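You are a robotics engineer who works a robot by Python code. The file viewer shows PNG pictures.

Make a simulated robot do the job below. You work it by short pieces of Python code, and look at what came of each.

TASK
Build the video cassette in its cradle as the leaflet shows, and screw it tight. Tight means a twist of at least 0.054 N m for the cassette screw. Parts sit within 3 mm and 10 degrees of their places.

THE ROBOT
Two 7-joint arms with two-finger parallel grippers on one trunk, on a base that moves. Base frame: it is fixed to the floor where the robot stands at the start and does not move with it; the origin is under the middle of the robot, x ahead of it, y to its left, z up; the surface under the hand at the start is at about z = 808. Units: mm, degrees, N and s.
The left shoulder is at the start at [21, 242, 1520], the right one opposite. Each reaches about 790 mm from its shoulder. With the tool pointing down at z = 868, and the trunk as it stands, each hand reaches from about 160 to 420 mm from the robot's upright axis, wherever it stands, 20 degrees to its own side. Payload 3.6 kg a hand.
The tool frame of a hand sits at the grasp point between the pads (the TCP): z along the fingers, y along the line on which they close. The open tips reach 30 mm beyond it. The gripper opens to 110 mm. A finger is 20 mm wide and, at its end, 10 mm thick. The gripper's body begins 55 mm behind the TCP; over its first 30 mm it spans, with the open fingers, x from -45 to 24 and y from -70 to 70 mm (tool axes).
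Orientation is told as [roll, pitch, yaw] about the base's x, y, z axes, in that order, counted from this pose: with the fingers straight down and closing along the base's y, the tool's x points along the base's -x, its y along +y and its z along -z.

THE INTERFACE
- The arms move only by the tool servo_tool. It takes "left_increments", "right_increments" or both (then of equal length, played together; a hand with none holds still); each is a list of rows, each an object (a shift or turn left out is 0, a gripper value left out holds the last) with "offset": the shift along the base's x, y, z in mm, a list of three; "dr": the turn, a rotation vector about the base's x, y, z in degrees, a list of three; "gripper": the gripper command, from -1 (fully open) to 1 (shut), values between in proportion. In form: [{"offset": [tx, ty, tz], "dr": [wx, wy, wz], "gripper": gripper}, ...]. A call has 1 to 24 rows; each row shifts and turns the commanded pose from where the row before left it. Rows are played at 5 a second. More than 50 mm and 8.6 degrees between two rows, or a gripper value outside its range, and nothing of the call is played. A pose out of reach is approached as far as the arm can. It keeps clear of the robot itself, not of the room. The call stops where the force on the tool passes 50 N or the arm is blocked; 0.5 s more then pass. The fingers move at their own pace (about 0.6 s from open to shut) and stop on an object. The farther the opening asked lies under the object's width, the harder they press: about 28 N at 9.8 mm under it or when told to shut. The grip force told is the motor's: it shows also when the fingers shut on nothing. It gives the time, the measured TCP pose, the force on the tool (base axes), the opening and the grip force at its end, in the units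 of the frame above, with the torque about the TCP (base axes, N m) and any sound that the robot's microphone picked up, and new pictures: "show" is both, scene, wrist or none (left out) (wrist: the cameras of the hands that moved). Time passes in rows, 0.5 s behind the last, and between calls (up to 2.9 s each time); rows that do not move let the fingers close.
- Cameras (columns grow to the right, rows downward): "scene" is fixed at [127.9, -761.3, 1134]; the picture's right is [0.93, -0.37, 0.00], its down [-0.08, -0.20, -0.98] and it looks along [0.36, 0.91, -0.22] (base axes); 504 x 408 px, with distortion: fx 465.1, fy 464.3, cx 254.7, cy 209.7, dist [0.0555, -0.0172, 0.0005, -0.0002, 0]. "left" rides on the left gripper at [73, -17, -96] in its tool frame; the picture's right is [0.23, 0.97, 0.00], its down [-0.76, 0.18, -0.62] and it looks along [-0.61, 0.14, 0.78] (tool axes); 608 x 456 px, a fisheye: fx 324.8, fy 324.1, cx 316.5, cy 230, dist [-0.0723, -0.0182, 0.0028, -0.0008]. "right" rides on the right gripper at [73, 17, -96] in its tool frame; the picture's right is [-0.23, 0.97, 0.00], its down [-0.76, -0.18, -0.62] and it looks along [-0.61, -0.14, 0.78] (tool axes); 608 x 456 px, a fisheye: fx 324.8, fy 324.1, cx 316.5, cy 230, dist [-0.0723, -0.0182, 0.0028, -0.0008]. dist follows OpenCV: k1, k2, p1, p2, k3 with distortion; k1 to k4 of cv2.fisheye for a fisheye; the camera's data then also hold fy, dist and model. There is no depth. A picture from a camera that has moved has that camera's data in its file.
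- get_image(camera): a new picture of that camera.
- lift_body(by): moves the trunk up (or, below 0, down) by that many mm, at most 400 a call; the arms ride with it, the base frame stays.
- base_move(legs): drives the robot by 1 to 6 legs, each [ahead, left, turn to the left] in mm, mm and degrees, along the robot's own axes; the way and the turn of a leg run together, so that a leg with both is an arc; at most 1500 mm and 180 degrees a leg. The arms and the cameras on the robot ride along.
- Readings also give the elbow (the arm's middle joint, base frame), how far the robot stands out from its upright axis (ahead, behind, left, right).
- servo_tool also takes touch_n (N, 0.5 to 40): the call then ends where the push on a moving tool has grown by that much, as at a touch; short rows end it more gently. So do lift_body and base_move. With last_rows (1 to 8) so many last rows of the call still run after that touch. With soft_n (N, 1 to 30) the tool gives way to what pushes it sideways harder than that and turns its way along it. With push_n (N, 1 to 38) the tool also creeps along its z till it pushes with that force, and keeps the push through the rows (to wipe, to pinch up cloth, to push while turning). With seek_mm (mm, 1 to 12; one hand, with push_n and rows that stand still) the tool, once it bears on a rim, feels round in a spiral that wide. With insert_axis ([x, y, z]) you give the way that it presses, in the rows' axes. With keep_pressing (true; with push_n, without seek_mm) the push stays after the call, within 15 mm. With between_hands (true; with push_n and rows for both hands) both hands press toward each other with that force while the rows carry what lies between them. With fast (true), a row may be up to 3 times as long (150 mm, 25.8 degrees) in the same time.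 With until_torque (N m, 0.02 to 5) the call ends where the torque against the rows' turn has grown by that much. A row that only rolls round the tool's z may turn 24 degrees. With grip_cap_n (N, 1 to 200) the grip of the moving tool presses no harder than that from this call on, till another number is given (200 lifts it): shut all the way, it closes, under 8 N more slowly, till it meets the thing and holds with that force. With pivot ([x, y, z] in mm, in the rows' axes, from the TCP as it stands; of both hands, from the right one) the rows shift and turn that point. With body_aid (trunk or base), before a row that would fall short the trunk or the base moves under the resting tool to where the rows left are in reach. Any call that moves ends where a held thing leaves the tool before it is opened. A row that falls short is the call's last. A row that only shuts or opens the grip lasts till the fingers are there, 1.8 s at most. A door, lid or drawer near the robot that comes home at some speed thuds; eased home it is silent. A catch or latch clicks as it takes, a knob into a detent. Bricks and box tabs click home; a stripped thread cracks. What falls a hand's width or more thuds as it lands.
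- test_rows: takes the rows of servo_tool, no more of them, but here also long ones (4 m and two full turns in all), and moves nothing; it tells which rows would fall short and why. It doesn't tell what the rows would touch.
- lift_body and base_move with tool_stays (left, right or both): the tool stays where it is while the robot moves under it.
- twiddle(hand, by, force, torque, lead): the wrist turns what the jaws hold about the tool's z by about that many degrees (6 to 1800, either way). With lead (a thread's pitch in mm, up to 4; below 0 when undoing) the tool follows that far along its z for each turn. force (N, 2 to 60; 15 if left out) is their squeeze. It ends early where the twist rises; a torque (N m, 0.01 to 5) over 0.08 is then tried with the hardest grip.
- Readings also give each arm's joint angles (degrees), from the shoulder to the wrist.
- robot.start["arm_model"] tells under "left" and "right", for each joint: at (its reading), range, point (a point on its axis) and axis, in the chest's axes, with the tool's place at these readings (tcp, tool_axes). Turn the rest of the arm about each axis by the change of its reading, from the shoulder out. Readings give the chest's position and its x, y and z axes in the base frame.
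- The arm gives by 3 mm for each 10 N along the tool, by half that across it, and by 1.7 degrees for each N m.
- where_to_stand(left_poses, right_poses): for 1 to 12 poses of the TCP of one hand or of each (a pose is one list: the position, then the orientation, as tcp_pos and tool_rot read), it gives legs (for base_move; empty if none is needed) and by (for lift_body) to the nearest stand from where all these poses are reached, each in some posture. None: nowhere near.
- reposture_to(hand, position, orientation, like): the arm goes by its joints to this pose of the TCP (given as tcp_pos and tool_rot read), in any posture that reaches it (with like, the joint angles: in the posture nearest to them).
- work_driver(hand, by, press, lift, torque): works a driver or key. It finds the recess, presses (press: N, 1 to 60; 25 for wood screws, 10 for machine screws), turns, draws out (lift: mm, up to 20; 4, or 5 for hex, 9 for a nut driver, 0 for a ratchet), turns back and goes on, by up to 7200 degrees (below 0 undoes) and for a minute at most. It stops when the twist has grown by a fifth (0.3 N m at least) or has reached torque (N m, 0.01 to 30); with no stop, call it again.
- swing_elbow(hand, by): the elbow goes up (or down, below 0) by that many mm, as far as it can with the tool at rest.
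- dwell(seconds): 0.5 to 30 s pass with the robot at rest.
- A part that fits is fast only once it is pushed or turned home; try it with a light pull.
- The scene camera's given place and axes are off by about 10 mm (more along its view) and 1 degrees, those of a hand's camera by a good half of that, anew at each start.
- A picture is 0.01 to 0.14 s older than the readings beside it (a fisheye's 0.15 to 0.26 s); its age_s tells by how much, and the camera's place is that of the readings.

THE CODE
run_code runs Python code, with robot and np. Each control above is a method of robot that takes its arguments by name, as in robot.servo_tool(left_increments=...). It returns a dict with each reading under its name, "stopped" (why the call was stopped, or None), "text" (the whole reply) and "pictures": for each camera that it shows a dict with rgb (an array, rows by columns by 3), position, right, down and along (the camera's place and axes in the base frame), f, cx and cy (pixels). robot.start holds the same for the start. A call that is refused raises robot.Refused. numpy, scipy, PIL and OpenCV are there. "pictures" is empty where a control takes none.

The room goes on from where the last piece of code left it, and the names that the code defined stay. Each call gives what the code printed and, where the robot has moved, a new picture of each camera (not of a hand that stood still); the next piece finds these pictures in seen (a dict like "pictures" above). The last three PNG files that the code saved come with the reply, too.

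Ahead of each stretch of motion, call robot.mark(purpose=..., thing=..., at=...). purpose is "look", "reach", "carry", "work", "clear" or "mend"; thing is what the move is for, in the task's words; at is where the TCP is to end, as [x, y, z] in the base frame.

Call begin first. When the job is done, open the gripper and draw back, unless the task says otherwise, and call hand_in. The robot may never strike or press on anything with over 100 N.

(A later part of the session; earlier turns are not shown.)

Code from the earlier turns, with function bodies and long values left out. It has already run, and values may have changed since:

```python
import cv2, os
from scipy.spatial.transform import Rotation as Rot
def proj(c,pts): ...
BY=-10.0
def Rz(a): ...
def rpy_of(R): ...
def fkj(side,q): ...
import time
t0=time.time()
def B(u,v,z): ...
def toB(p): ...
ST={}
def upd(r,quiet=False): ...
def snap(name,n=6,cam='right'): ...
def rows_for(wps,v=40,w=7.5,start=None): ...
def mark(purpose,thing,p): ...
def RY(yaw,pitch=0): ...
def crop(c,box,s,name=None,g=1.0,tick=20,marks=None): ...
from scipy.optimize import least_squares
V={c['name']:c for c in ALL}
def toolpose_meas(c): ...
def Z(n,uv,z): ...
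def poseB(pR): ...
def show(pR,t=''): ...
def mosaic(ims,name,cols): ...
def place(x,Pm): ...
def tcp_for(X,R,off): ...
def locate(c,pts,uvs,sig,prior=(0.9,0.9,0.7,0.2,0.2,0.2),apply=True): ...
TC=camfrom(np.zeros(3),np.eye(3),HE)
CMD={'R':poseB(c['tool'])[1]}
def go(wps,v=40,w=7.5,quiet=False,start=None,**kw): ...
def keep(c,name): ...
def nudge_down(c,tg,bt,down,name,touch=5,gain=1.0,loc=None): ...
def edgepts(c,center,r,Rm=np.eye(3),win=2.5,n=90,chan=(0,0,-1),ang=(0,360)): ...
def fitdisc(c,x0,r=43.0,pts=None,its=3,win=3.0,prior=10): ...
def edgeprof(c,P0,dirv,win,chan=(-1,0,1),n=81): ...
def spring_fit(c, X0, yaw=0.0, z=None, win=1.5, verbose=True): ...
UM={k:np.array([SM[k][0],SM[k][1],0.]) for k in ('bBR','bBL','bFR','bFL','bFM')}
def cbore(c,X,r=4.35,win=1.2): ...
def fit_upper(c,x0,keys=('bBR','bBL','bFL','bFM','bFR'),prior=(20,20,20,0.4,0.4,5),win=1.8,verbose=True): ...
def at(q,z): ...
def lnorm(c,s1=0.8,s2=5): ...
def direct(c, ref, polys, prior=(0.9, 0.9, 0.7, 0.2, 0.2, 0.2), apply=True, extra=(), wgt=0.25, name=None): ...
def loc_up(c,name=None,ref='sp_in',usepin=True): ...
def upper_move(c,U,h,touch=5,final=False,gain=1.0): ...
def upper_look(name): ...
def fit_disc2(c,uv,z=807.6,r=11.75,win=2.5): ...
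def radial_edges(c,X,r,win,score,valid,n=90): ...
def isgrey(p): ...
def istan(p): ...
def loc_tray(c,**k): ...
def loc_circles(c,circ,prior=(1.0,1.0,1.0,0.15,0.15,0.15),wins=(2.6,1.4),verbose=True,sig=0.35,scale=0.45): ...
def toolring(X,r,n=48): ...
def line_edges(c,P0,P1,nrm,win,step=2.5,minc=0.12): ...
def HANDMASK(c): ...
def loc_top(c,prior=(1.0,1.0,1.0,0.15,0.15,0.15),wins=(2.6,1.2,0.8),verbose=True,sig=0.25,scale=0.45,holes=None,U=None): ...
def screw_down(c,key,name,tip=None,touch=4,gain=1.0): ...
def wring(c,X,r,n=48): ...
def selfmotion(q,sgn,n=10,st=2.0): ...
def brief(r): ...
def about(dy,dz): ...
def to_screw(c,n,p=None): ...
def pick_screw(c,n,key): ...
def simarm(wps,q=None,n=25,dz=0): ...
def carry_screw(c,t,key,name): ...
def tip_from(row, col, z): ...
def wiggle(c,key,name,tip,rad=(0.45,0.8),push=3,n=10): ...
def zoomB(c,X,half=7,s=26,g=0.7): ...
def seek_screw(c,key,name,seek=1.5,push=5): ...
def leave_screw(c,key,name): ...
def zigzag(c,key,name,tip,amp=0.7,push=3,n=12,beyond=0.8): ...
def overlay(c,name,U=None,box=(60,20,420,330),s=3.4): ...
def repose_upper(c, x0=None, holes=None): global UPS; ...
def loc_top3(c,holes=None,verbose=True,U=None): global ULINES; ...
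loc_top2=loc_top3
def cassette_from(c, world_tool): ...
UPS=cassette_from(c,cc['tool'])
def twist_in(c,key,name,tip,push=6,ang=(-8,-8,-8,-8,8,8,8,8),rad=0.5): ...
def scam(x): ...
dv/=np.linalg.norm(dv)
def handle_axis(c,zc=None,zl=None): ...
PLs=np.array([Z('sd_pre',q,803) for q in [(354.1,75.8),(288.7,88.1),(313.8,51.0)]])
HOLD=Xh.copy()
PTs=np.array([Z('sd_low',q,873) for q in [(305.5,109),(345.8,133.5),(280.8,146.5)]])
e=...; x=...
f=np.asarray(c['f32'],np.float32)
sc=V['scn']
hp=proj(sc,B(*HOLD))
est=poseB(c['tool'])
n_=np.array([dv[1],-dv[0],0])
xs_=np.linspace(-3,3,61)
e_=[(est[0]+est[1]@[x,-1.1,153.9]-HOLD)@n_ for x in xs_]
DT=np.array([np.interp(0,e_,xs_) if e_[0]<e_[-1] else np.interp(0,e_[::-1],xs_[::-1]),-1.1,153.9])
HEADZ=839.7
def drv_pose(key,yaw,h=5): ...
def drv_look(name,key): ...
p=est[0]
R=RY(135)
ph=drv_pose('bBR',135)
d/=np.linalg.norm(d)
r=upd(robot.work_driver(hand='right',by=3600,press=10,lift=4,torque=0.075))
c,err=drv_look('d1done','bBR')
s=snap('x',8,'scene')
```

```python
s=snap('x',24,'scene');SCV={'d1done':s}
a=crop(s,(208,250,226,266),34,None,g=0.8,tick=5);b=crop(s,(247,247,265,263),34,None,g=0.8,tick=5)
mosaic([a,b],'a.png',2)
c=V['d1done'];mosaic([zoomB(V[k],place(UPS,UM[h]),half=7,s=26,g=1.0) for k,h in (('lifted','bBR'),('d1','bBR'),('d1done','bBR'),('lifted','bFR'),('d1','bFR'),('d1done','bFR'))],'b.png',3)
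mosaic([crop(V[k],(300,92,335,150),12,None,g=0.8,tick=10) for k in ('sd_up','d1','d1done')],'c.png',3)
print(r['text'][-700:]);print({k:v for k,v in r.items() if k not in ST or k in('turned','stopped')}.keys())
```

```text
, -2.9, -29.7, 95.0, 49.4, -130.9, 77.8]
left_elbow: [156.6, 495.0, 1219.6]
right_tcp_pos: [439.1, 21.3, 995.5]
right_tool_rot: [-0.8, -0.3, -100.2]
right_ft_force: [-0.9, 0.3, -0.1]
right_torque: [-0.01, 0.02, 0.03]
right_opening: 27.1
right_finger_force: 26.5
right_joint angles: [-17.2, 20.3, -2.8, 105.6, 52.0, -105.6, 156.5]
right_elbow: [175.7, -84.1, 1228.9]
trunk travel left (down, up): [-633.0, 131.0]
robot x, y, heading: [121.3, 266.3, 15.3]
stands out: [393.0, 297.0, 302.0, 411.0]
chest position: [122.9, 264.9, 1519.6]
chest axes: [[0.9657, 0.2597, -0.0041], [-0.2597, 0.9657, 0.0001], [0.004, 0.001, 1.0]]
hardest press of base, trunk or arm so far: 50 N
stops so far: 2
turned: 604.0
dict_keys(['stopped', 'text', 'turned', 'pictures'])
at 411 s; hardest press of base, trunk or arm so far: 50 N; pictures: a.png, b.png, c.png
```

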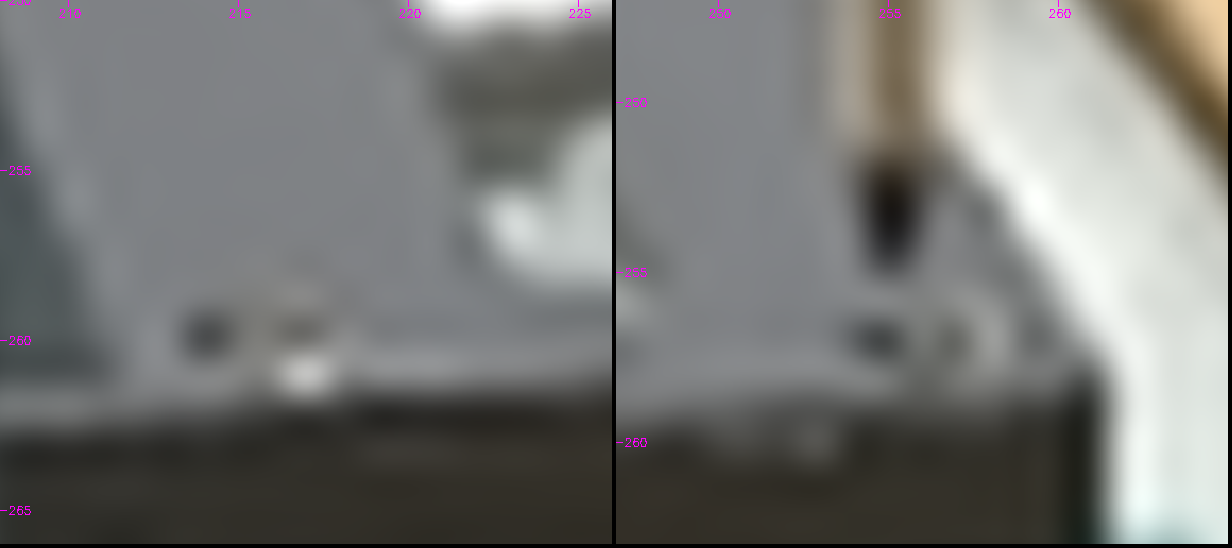

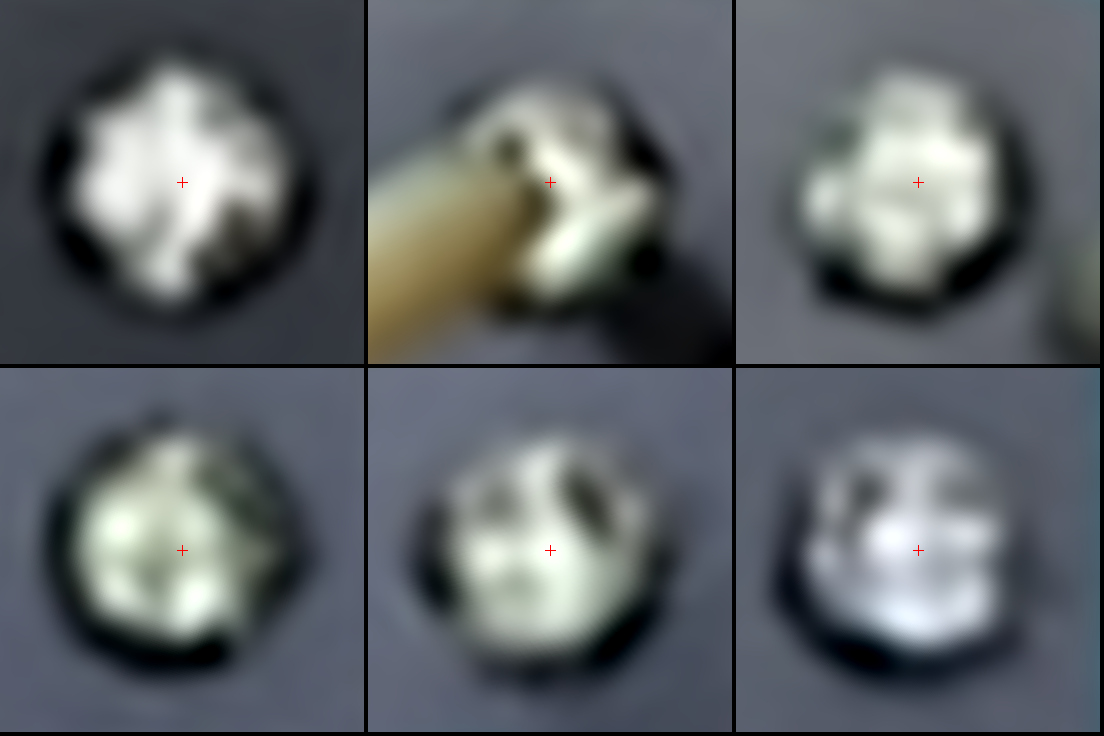

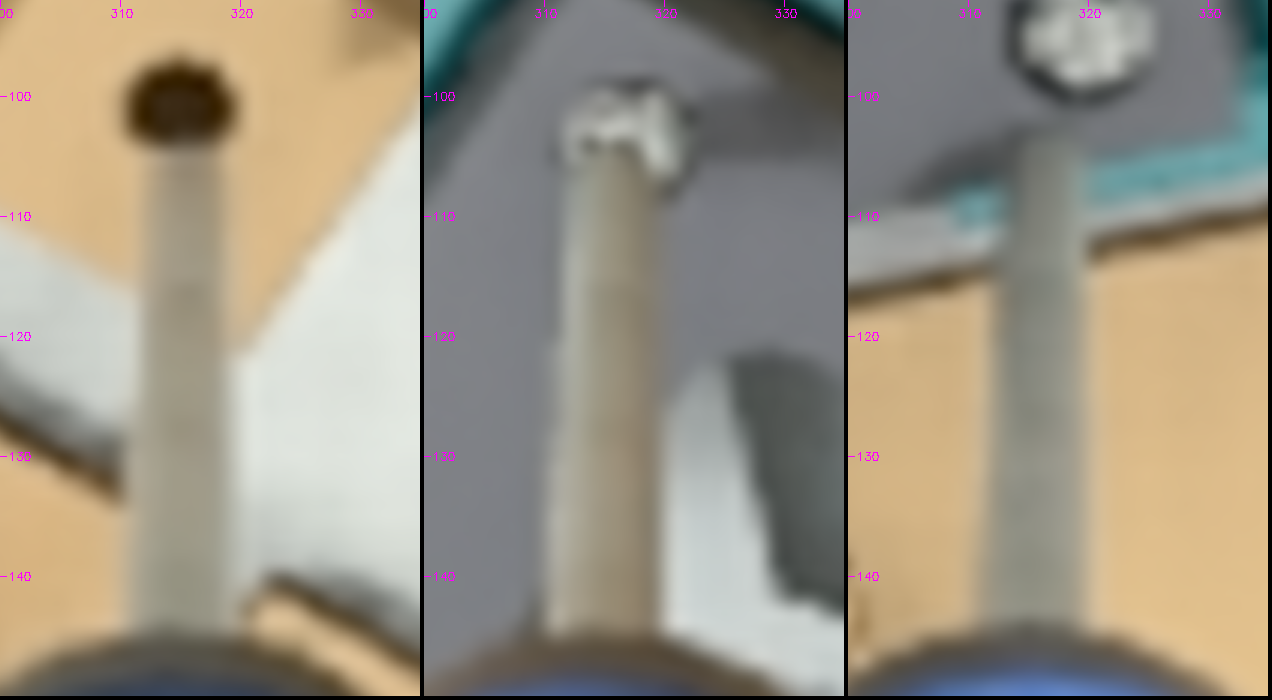

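```python
def ft(n=40):
    F=[];T=[];t=[]
    for i in range(n):
        r=robot.get_image(camera='scene');F.append(r['right_ft_force']);T.append(r['right_torque']);t.append(r['time'])
    return np.round(toB(np.mean(F,0)),2),np.round(toB(np.mean(T,0)),4),np.round(np.std(T,0),3),t[-1]-t[0]
import time;t0=time.time();print(ft(),time.time()-t0)
def handle_in_tool(c):
    # collar (r 10.75) and cap ring (r 13.4) in the tool frame
    out=[];f=np.asarray(c['f32'],np.float32)
    for X0,r0,ch,w in (([-0.6,-1.0,46.5],10.75,(1,0,-1),70),([0,-0.5,-35.3],13.4,(-1,0,1),65)):
        X=np.array(X0,float)
        for win in (2.5,1.0):
            a=np.radians(np.linspace(13-w,13+w,50));d=np.linspace(-win,win,41);pts=np.stack([X[0]+(r0+d[None])*np.cos(a)[:,None],X[1]+(r0+d[None])*np.sin(a)[:,None],np.full((50,41),X[2])],-1)
            m=proj(TC,pts).astype(np.float32);pr=cv2.remap(f,m[...,0],m[...,1],cv2.INTER_CUBIC);pr=np.log(pr+8)@np.array(ch,float);g=cv2.GaussianBlur(np.gradient(pr,axis=1).astype(np.float32),(7,1),1.5);k=g.argmax(1);rr=r0+d[k];P_=np.c_[X[0]+rr*np.cos(a),X[1]+rr*np.sin(a)]
            X[:2]=least_squares(lambda x:np.hypot(P_[:,0]-x[0],P_[:,1]-x[1])-r0,X[:2],loss='cauchy',f_scale=0.15).x
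        out.append(X)
    return out
for k in ('sd_grip','sd_up','d1','d1done'): print(k,np.round(handle_in_tool(V[k]),2).tolist())
```

```text
Traceback (most recent call last):
  File "code182", line 6, in <module>
    import time;t0=time.time();print(ft(),time.time()-t0)
                                     ~~^^
  File "code182", line 4, in ft
    r=robot.get_image(camera='scene');F.append(r['right_ft_force']);T.append(r['right_torque']);t.append(r['time'])
                                               ~^^^^^^^^^^^^^^^^^^
KeyError: 'right_ft_force'
at 411 s; hardest press of base, trunk or arm so far: 50 N; pictures: none, as the robot has not moved
```

```python
r_=robot.get_image(camera='right');print(r_['text'][:1500]);print(r_.keys())
def handle_in_tool(c):
    out=[];f=np.asarray(c['f32'],np.float32)
    for X0,r0,ch,w in (([-0.6,-1.0,46.5],10.75,(1,0,-1),70),([0,-0.5,-35.3],13.4,(-1,0,1),65)):
        X=np.array(X0,float)
        for win in (2.5,1.0):
            a=np.radians(np.linspace(13-w,13+w,50));d=np.linspace(-win,win,41);pts=np.stack([X[0]+(r0+d[None])*np.cos(a)[:,None],X[1]+(r0+d[None])*np.sin(a)[:,None],np.full((50,41),X[2])],-1)
            m=proj(TC,pts).astype(np.float32);pr=cv2.remap(f,m[...,0],m[...,1],cv2.INTER_CUBIC);pr=np.log(np.maximum(pr,0)+8)@np.array(ch,float);g=cv2.GaussianBlur(np.gradient(pr,axis=1).astype(np.float32),(7,1),1.5);k=g.argmax(1);rr=r0+d[k];P_=np.c_[X[0]+rr*np.cos(a),X[1]+rr*np.sin(a)]
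            X[:2]=least_squares(lambda x:np.hypot(P_[:,0]-x[0],P_[:,1]-x[1])-r0,X[:2],loss='cauchy',f_scale=0.15).x
        out.append(X)
    return out
for k in ('sd_grip','sd_up','d1','d1done'): print(k,np.round(handle_in_tool(V[k]),2).tolist())
mosaic([crop(V[k],(250,135,380,355),4,None,g=0.7,tick=20) for k in ('sd_up','d1','d1done')],'a.png',3)
```

```text
taken
dict_keys(['stopped', 'text', 'taken', 'pictures'])
sd_grip [[-0.46, -0.62, 46.5], [-1.12, -0.34, -35.3]]
sd_up [[-0.55, -0.56, 46.5], [-1.12, -0.37, -35.3]]
d1 [[-0.35, -0.76, 46.5], [-1.22, -0.36, -35.3]]
d1done [[0.12, -0.23, 46.5], [-2.12, -0.66, -35.3]]
at 411 s; hardest press of base, trunk or arm so far: 50 N; pictures: a.png
```

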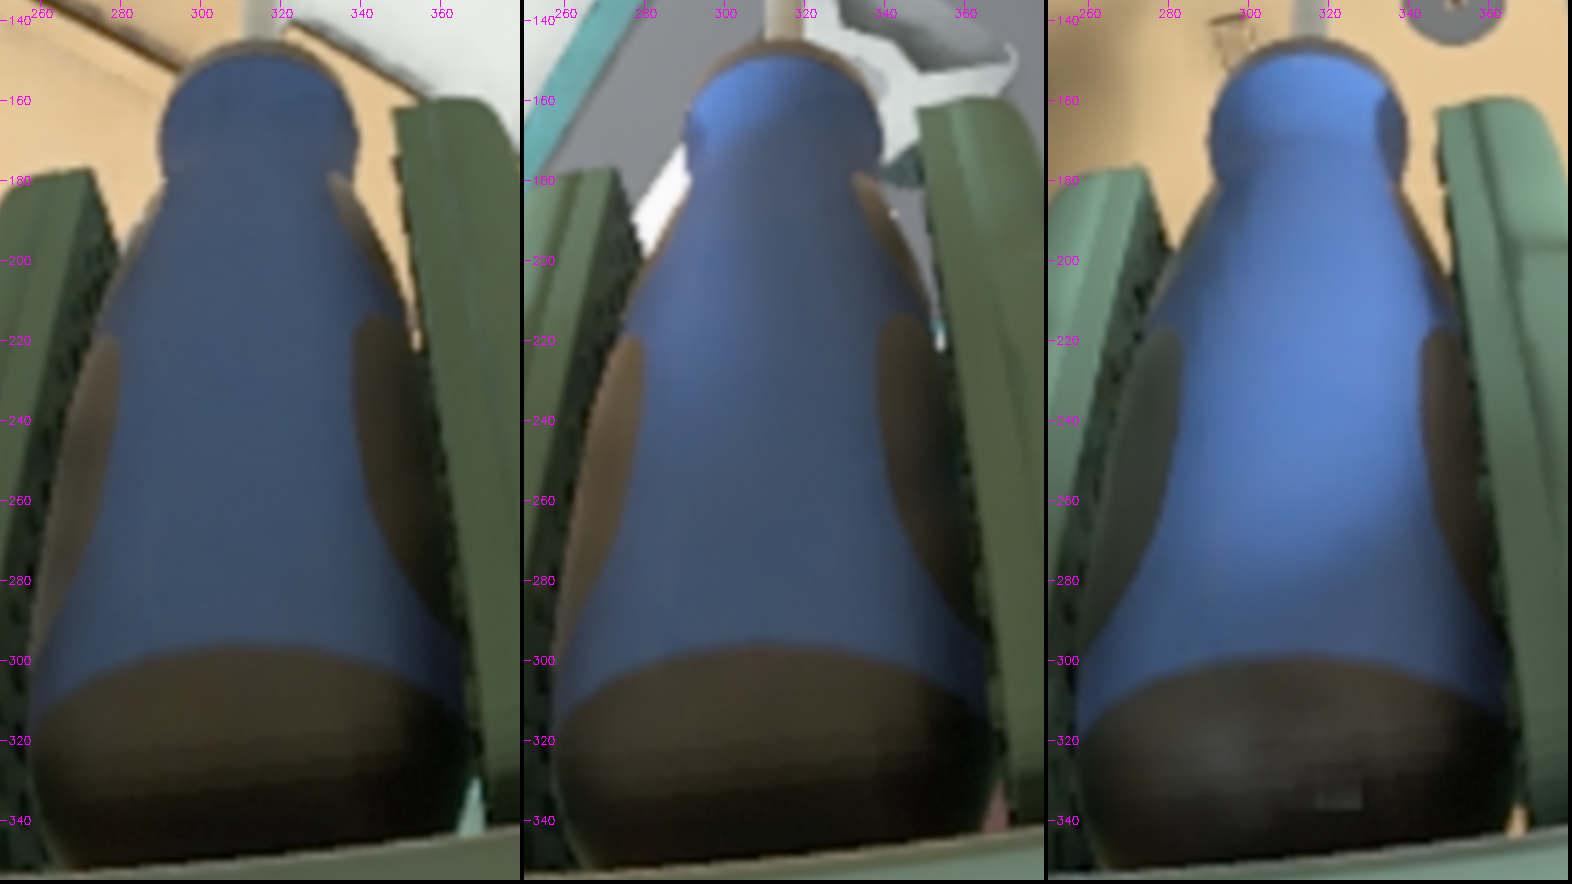

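```python
DT=np.array([-0.3,-0.35,153.2])
def yaw_of(R): return rpy_of(R)[2]
YAW={'v':-90.0}   # unwrapped yaw of the hand
def drv_rows(c,key,yaw,h=2.0,hl=6.0,xy=None,via=None):
    est=poseB(c['tool']);p,R=est;y0=YAW['v']+((yaw_of(R)-YAW['v']+180)%360-180);dy=yaw-y0;n=max(1,int(np.ceil(abs(dy)/22.5)))
    tip0=p+R@DT;T=np.r_[place(UPS,UM[key])[:2] if xy is None else xy,HEADZ+h];zl=max(tip0[2],HEADZ+hl);L=np.linalg.norm((T-tip0)[:2]);n=max(n,int(np.ceil(L/22)))
    tilt=Rot.from_matrix(R@RY(y0).T).as_rotvec();w=[]
    if zl-tip0[2]>0.8: w.append(dict(p=p+[0,0,zl-tip0[2]],v=12))
    for i in range(1,n+1):
        f=i/n;g=f*f*(3-2*f) if L>15 else f;Ri=Rot.from_rotvec(tilt*(1-f)).as_matrix()@RY(y0+dy*f);w.append(dict(p=tcp_for(np.r_[(tip0+(T-tip0)*g)[:2],zl],Ri,DT),R=Ri,w=25,v=60))
    w+=[dict(p=tcp_for(T,RY(yaw),DT),v=4),dict(n=1)];YAW['v']=yaw;return w,est
def drv_goto(c,key,yaw,name,purpose='work',**k):
    w,est=drv_rows(c,key,yaw,**k);CMD['R']=est[1];mark(purpose,'screw',w[-2]['p']);r=go(w,start=est,fast=True)
    if 'leant' in r['text']: brief(r)
    return drv_look(name,key)
def drv_look(name,key,show_=True):
    c=snap(name,10);q=loc_top2(c,holes=[]);Hh=np.r_[place(UPS,UM[key])[:2],HEADZ];est=poseB(c['tool']);err=Hh-(est[0]+est[1]@DT);print('head minus tip',np.round(err,2),'elbow',np.round(fkj('right',ST['right_joint angles'])[2][3]),ST["right joints allow a turn about the tool's z of"],'T',ST['right_torque'])
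    s=snap('x',16,'scene');SCV[name]=s;q0=proj(V['scn'],B(*place(UPS,UM[key])))
    if show_:
        overlay(c,'a.png',box=(180,10,460,200),s=4.2)
        a=crop(c,(298,82,338,126),16,None,g=0.7,tick=10,marks=[(wring(c,place(UPS,UM[key]),4.5),(255,0,0)),([proj(TC,DT)],(0,255,0))]);b=crop(s,(q0[0]-10,q0[1]-15,q0[0]+10,q0[1]+7),32,None,g=0.7,tick=5);mosaic([a,b],'b.png',2)
    return c,err
w,est=drv_rows(V['d1done'],'bBR',205);YAW['v']=-90.
print(robot.test_rows(right_increments=rows_for(w,start=est))['text'])
c,err=drv_goto(V['d1done'],'bBR',205,'d1b',purpose='mend')
```

```text
every row is in reach
stop None | t 414.0 | R [430.   99.2 996.4] [   0.     0.3 -164.8] F [0.2, -0.3, -1.1] open 27.1 grip 25.9 q [  12.   58.  -62.  106.   61.  -73. -109.]
loc [ 1.51 -0.56  0.79  0.08 -0.06 -0.5 ] 89 0 med 0.21
tool [431.03  98.88 996.43] [  -0.07    0.3  -155.31]
head minus tip [ 0.64  2.26 -3.53] elbow [  72. -492. -180.] [330.0, -70.0] T [0.02, 0.0, 0.02]
at 414 s; hardest press of base, trunk or arm so far: 50 N; pictures: scene, right, a.png, b.png
```

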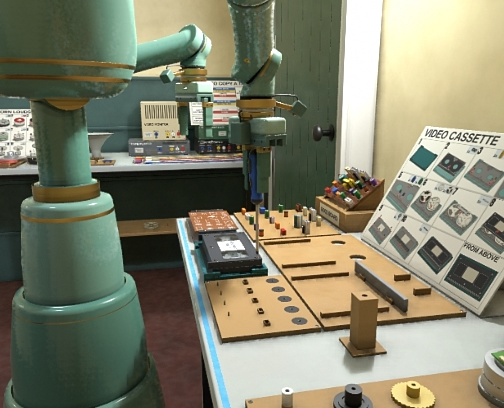

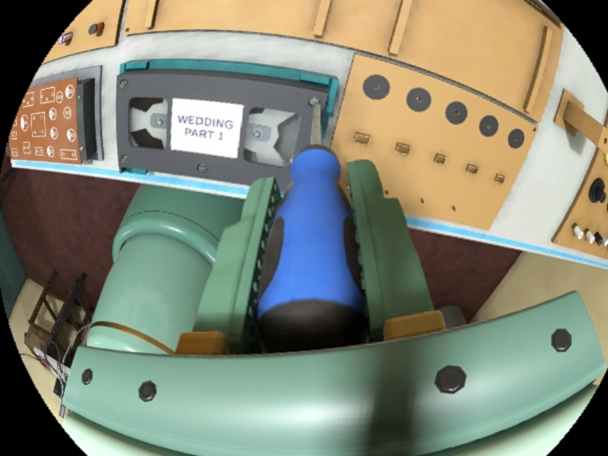

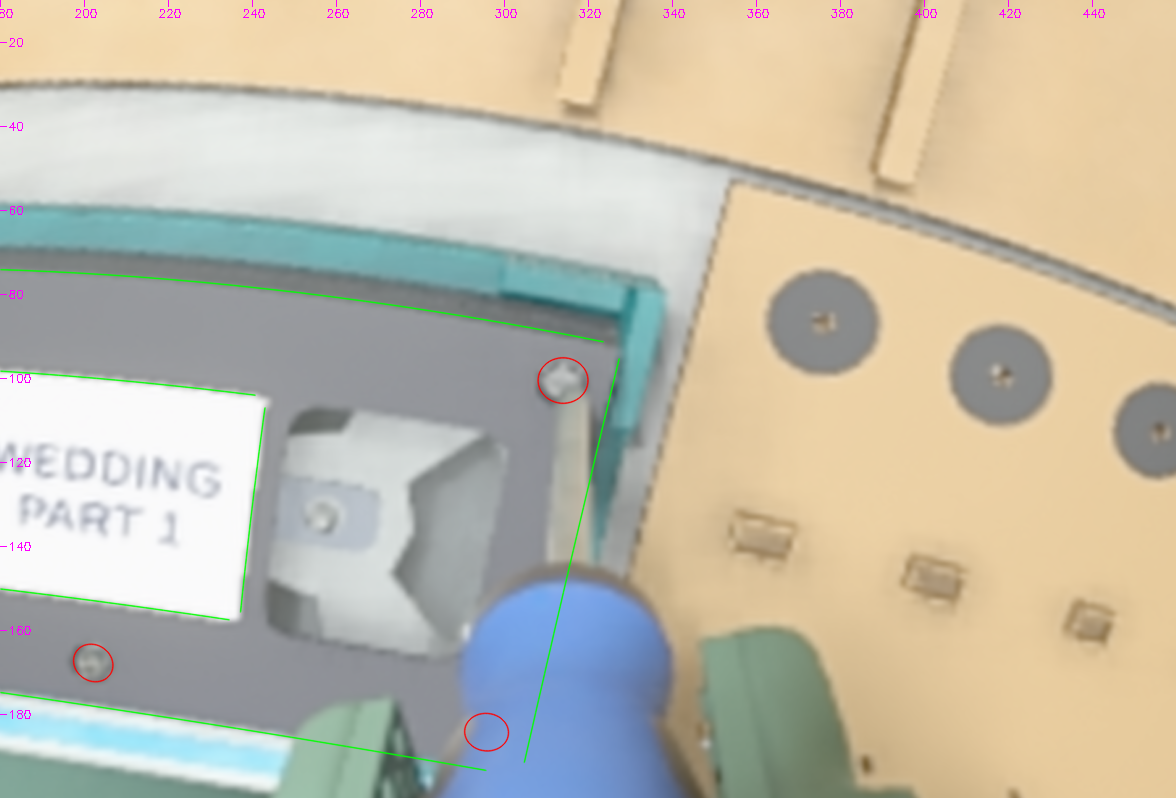

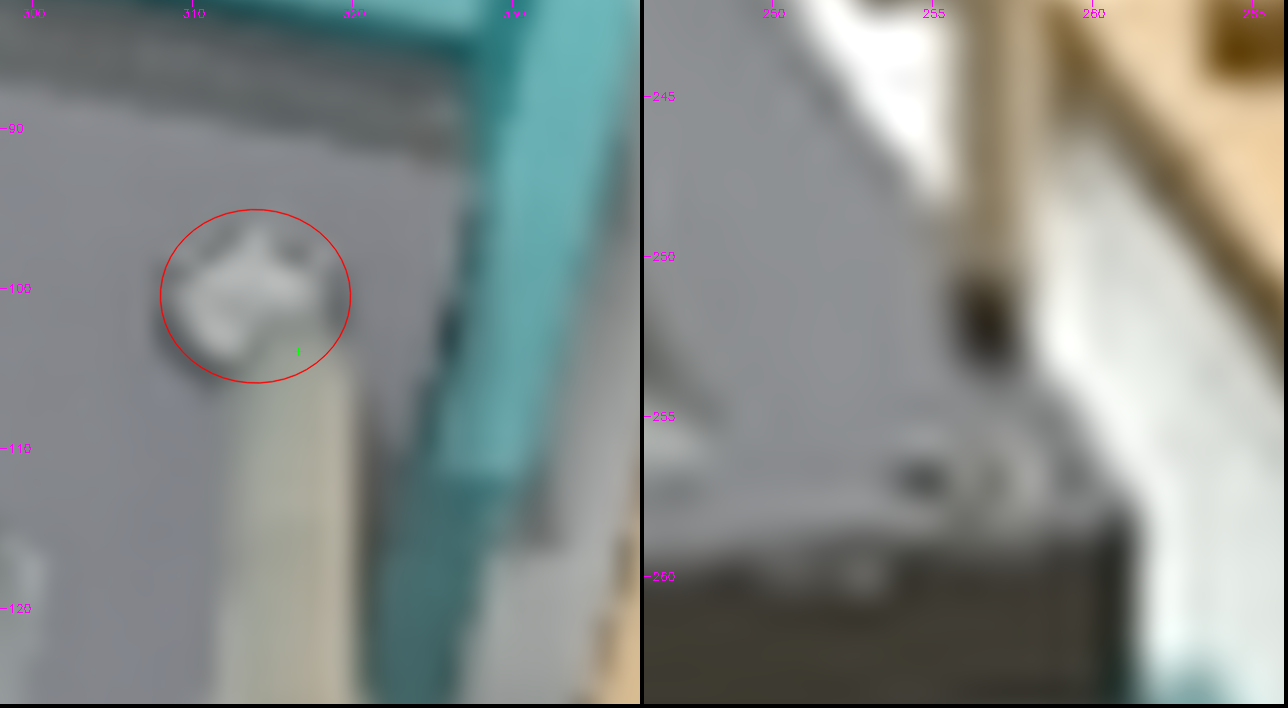

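```python
import inspect
print(CMD, YAW, DT, HEADZ)
print(ST.keys() if isinstance(ST,dict) else type(ST))
print(SCV.keys() if isinstance(SCV,dict) else type(SCV))
drv_look('d1c','bBR')
```

```text
loc_top3 (c, holes=None, verbose=True, U=None)
{'R': array([[ 0.906,  0.423,  0.   ],
       [ 0.423, -0.906,  0.   ],
       [ 0.   ,  0.   , -1.   ]])} {'v': 205} [ -0.3   -0.35 153.2 ] 839.7
dict_keys(['stopped', 'time', 'left_tcp_pos', 'left_tool_rot', 'left_ft_force', 'left_torque', 'left_opening', 'left_finger_force', 'left_joint angles', 'left_elbow', 'right_tcp_pos', 'right_tool_rot', 'right_ft_force', 'right_torque', 'right_opening', 'right_finger_force', 'right_joint angles', 'right_elbow', 'trunk travel left (down, up)', 'robot x, y, heading', 'stands out', 'chest position', 'chest axes', 'arm_model', 'taken', "right joints allow a turn about the tool's z of", 'left_mean force', 'right_mean force', 'stopped in row 6 (right hand)', 'stopped in row 7 (right hand)', 'stopped in row 18 (right hand)', 'stopped in row 16 (right hand)', 'stopped in row 12 (right hand)', 'the right tool went since the first touch', 'stopped in row 13 (right hand)', 'stopped in row 10 (right hand)', 'stopped in row 5 (right hand)', 'stopped in row 11 (right hand)', 'stopped in row 9 (right hand)', 'stopped in row 8 (right hand)', 'the right upper arm leant on something, up to 47 N', 'hardest press of base, trunk or arm so far', 'stops so far', 'stopped in row 19 (right hand)', 'the right upper arm leant on something, up to 51 N', 'stopped in row 1 (right hand)', 'the right upper arm leant on something, up to 23 N', 'the right upper arm leant on something, up to 20 N', 'turned'])
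dict_keys(['d1done', 'd1b'])
loc [ 1.58 -0.58  0.89  0.08 -0.06 -0.48] 84 0 med 0.19
tool [431.11  98.87 996.53] [  -0.07    0.3  -155.28]
head minus tip [ 0.57  2.26 -3.63] elbow [  72. -492. -180.] [330.0, -70.0] T [0.02, 0.0, 0.02]
at 414 s; hardest press of base, trunk or arm so far: 50 N; pictures: a.png, b.png
```

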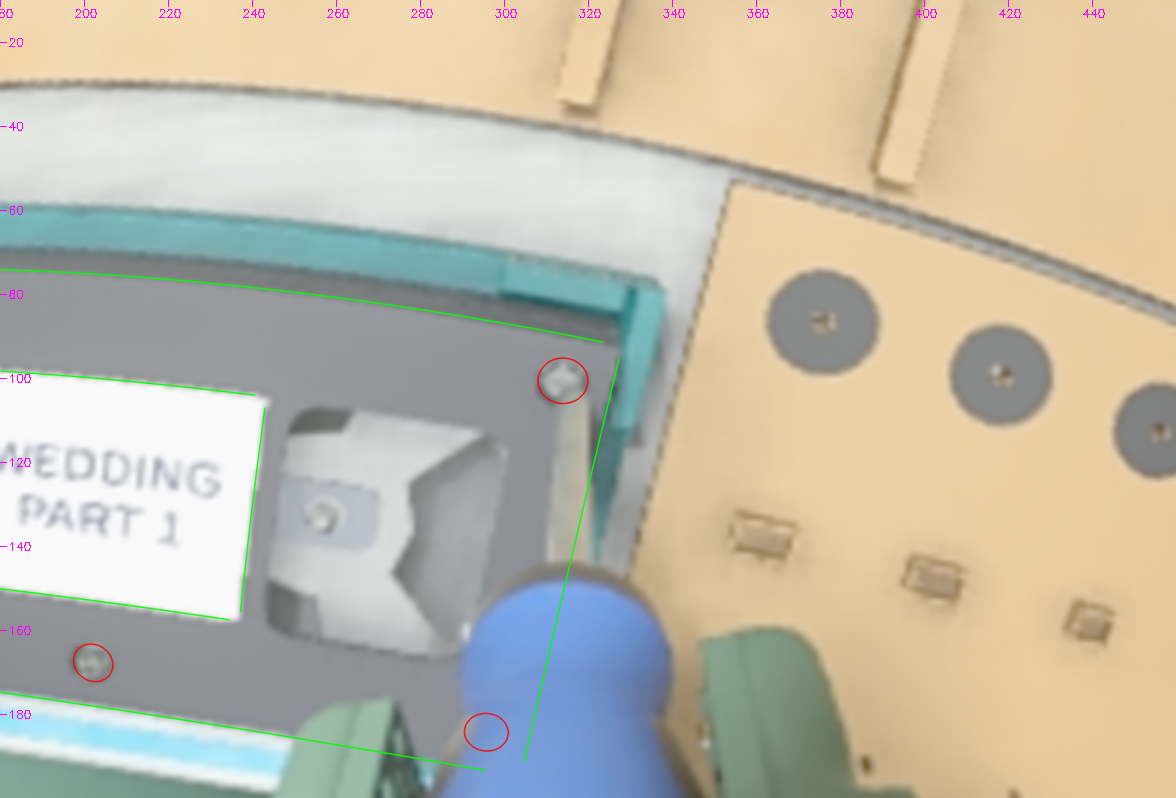

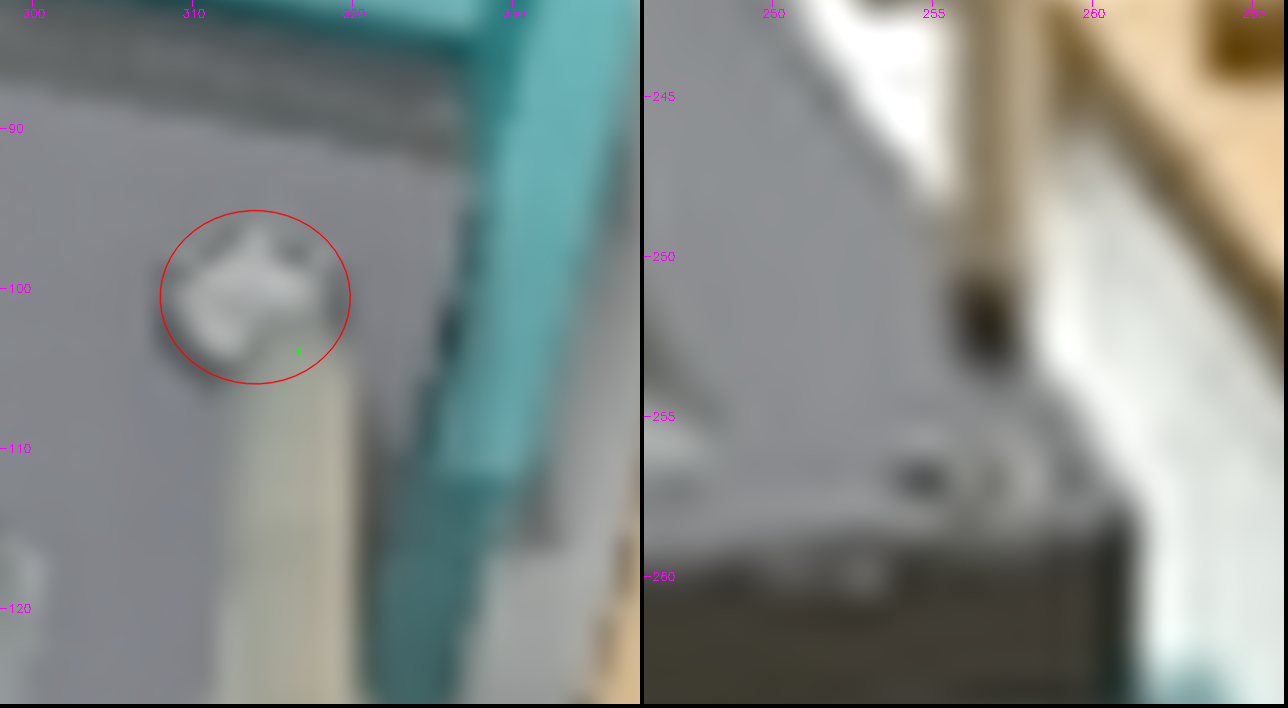

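```python
c=V['d1c'];est=poseB(c['tool']);Hh=np.r_[place(UPS,UM['bBR'])[:2],HEADZ]
err=Hh-(est[0]+est[1]@DT);p=est[0]+err+[0,0,1.8]
mark('work','screw',p);CMD['R']=est[1]
r=go([dict(p=p,n=2),dict(p=p,n=2)],start=est);brief(r)
c,err=drv_look('d1d','bBR')
```

```text
stop None | t 414.9 | R [431.7 100.8 992.5] [   0.     0.3 -165.1] F [0.2, -0.1, -0.8] open 27.1 grip 25.2 q [  12.   57.  -62.  105.   61.  -73. -109.]
['time: 414.9', 'right_tcp_pos: [442.6, 24.3, 992.5]', 'right_tool_rot: [0.0, 0.3, -165.1]', 'right_ft_force: [0.2, -0.1, -0.8]', 'right_mean force: [0.17, 0.0, -0.86]', 'right_torque: [0.02, 0.01, -0.01]', 'right_opening: 27.1', 'right_finger_force: 25.2', 'right_joint angles: [12.2, 57.4, -61.5, 105.4, 60.6, -73.4, -109.2]', 'right_elbow: [321.9, -187.0, 1334.8]', "right joints allow a turn about the tool's z of: [330.0, -70.0]", 'hardest press of base, trunk or arm so far: 50 N', 'stops so far: 2']
loc [ 1.17 -0.11  1.02  0.07 -0.01  0.16] 85 0 med 0.21
tool [431.79 101.64 993.46] [  -0.02    0.27 -154.92]
head minus tip [-0.11 -0.36 -0.56] elbow [  73. -491. -182.] [330.0, -70.0] T [0.02, 0.01, -0.01]
at 415 s; hardest press of base, trunk or arm so far: 50 N; pictures: scene, a.png, b.png
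```

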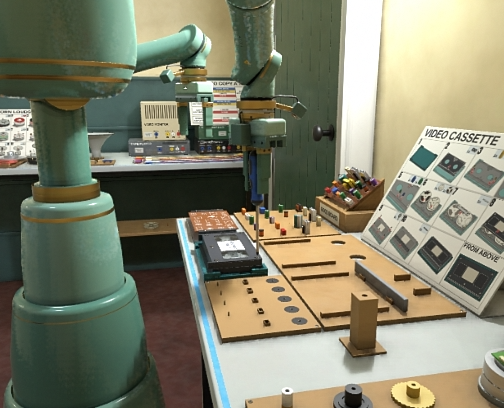

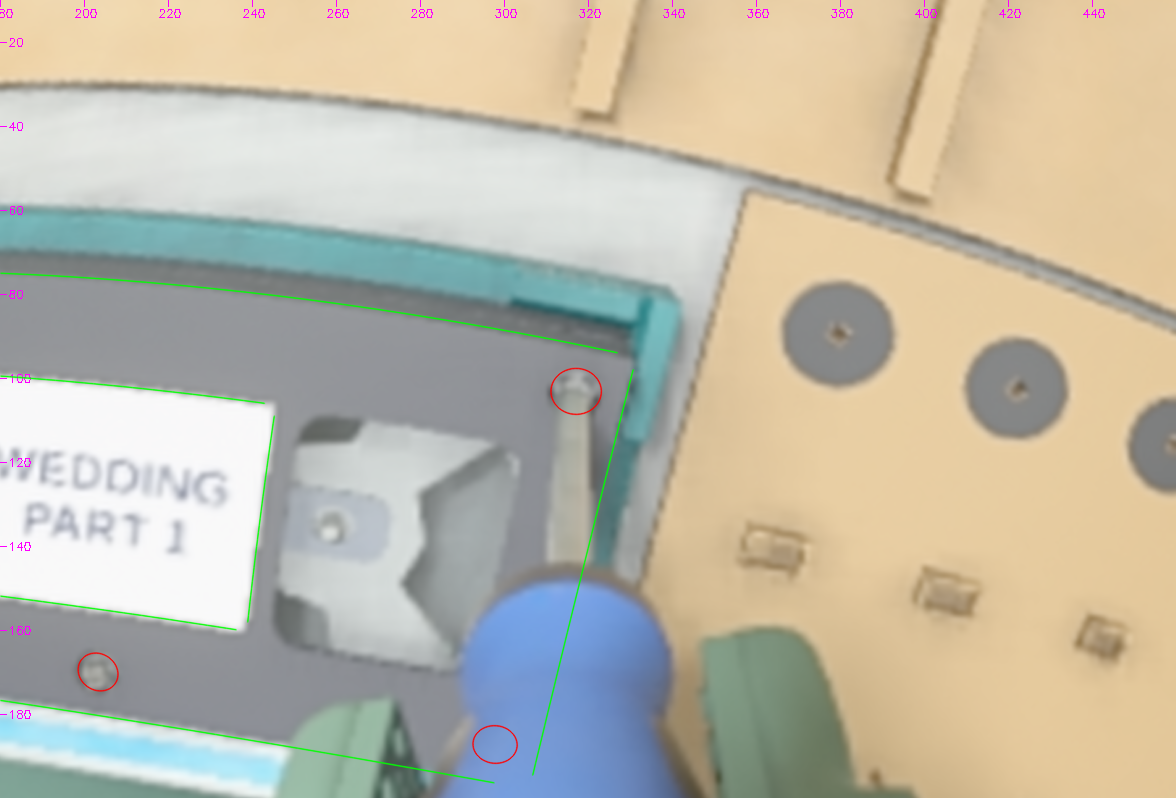

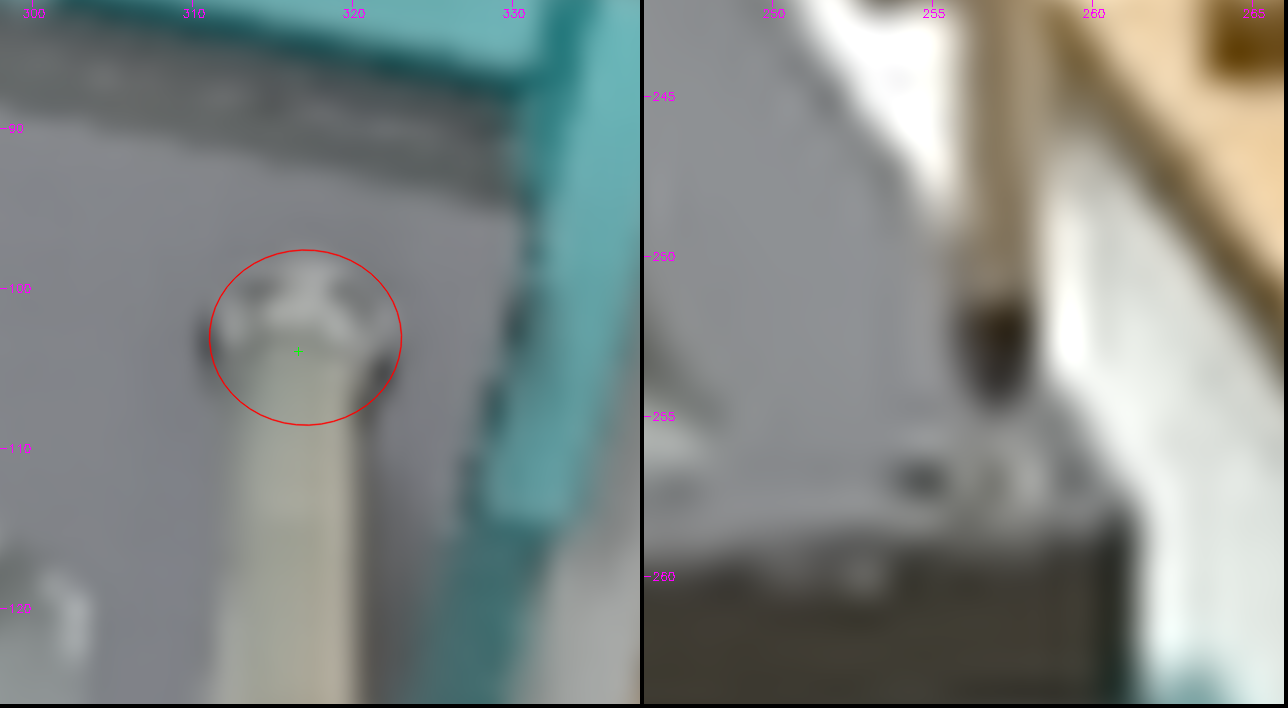

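```python
def rollrows(deg,step=24):
    n=int(np.ceil(abs(deg)/step));ax=Rz(BY)@(-CMD['R'][:,2])
    return [{'dr':[float(x) for x in ax*deg/n]} for i in range(n)]
def rd(r): print('t',r['time'],'stop',r['stopped'],'P',np.round(toB(r['right_tcp_pos']),1),'rot',r['right_tool_rot'],'F',r['right_ft_force'],'T',r['right_torque'],'open',r['right_opening'],[l for l in r['text'].split('\n') if any(k in l for k in('leant','sound','heard','click','crack','went'))])
p=est[0]
mark('work','screw',np.r_[poseB(c['tool'])[0][:2],990])
r=robot.servo_tool(right_increments=[{}]*8,push_n=6);upd(r,True);rd(r)
c,err=drv_look('d1e','bBR')
```

```text
t 416.7 stop None P [429.4 101.7 990.6] rot [0.0, 0.3, -165.1] F [0.6, 0.1, 4.1] T [0.04, -0.02, 0.01] open 27.1 []
loc [ 1.98 -0.55  0.66  0.04 -0.02  0.02] 84 0 med 0.22
tool [431.93 101.32 990.34] [  -0.03    0.33 -155.07]
head minus tip [-0.39 -0.13  2.56] elbow [  73. -490. -183.] [330.0, -70.0] T [0.04, -0.02, 0.01]
at 417 s; hardest press of base, trunk or arm so far: 50 N; pictures: scene, right, a.png, b.png
```

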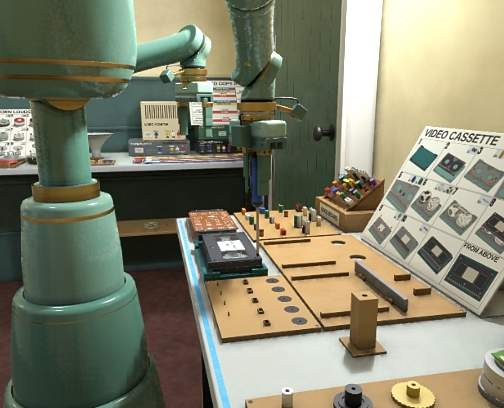

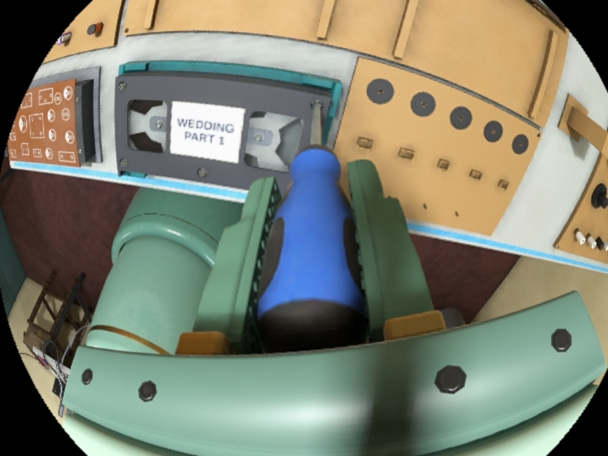

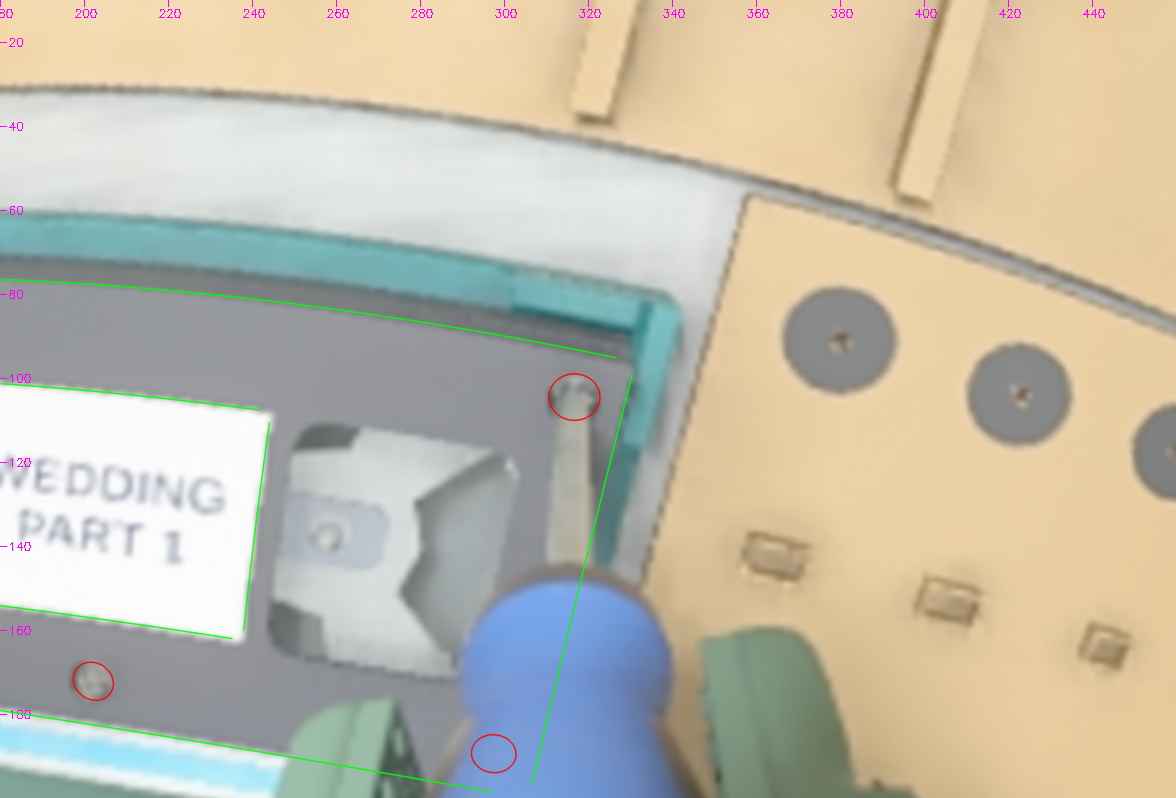

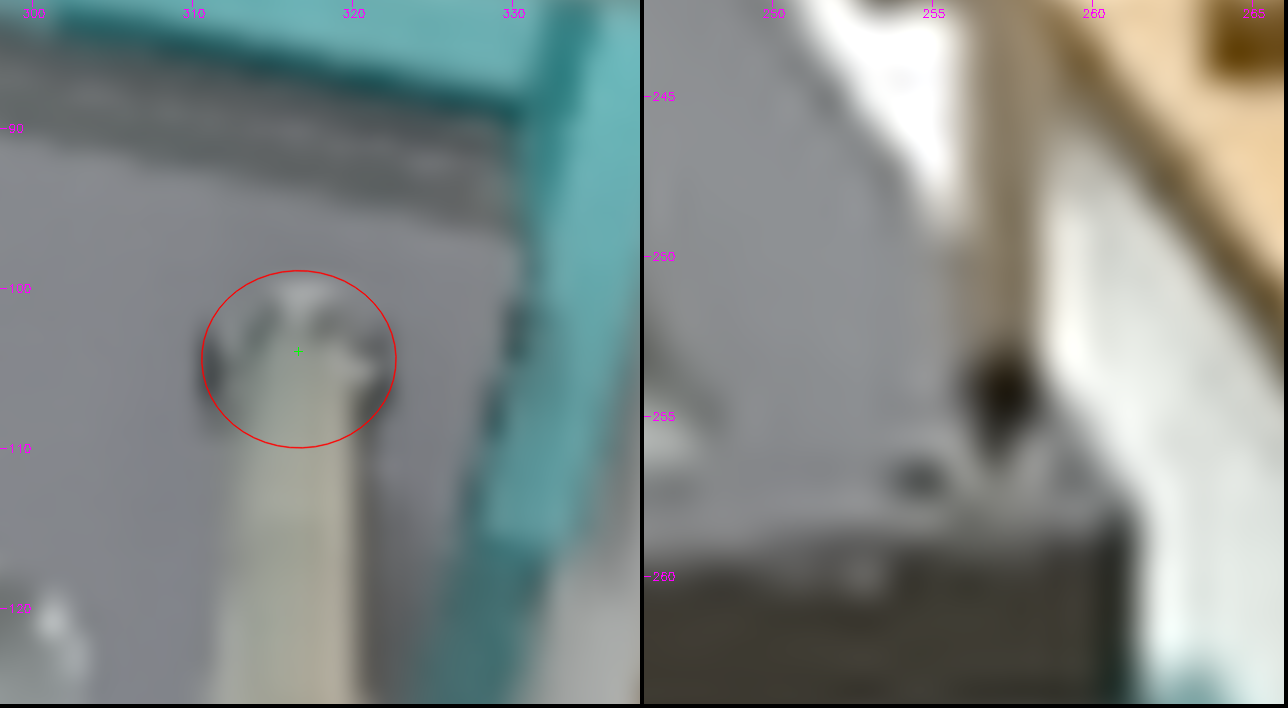

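```python
def roll(deg,step=24,tail=0,**kw):
    r=robot.servo_tool(right_increments=rollrows(deg,step)+[{}]*tail,**kw);upd(r,True);rd(r)
    y=r['right_tool_rot'][2]+10;exp=YAW['v']+deg
    if r['stopped']: 
        lo=min(YAW['v'],exp)-8;YAW['v']=lo+(y-lo)%360
    else: YAW['v']=exp+((y-exp+180)%360-180)
    print('yaw',round(YAW['v'],1),r["right joints allow a turn about the tool's z of"] if "right joints allow a turn about the tool's z of" in r else '')
    return r
r=roll(-90,15,tail=2,push_n=10,until_torque=0.08)
c,err=drv_look('d1f','bBR')
```

```text
t 418.5 stop None P [431.8 103.6 989.2] rot [0.1, 0.0, 105.1] F [-0.8, -0.3, 10.1] T [-0.06, 0.11, 0.01] open 26.5 []
yaw 115.1 [240.0, -160.0]
loc [ 0.25  0.43 -0.76  0.01 -0.02  0.34] 46 0 med 0.16
tool [431.47 104.18 988.32] [  0.12  -0.07 115.47]
head minus tip [ 0.62 -2.79  4.58] elbow [  49. -476. -205.] [240.0, -160.0] T [-0.06, 0.11, 0.01]
at 419 s; hardest press of base, trunk or arm so far: 50 N; pictures: scene, right, a.png, b.png
```

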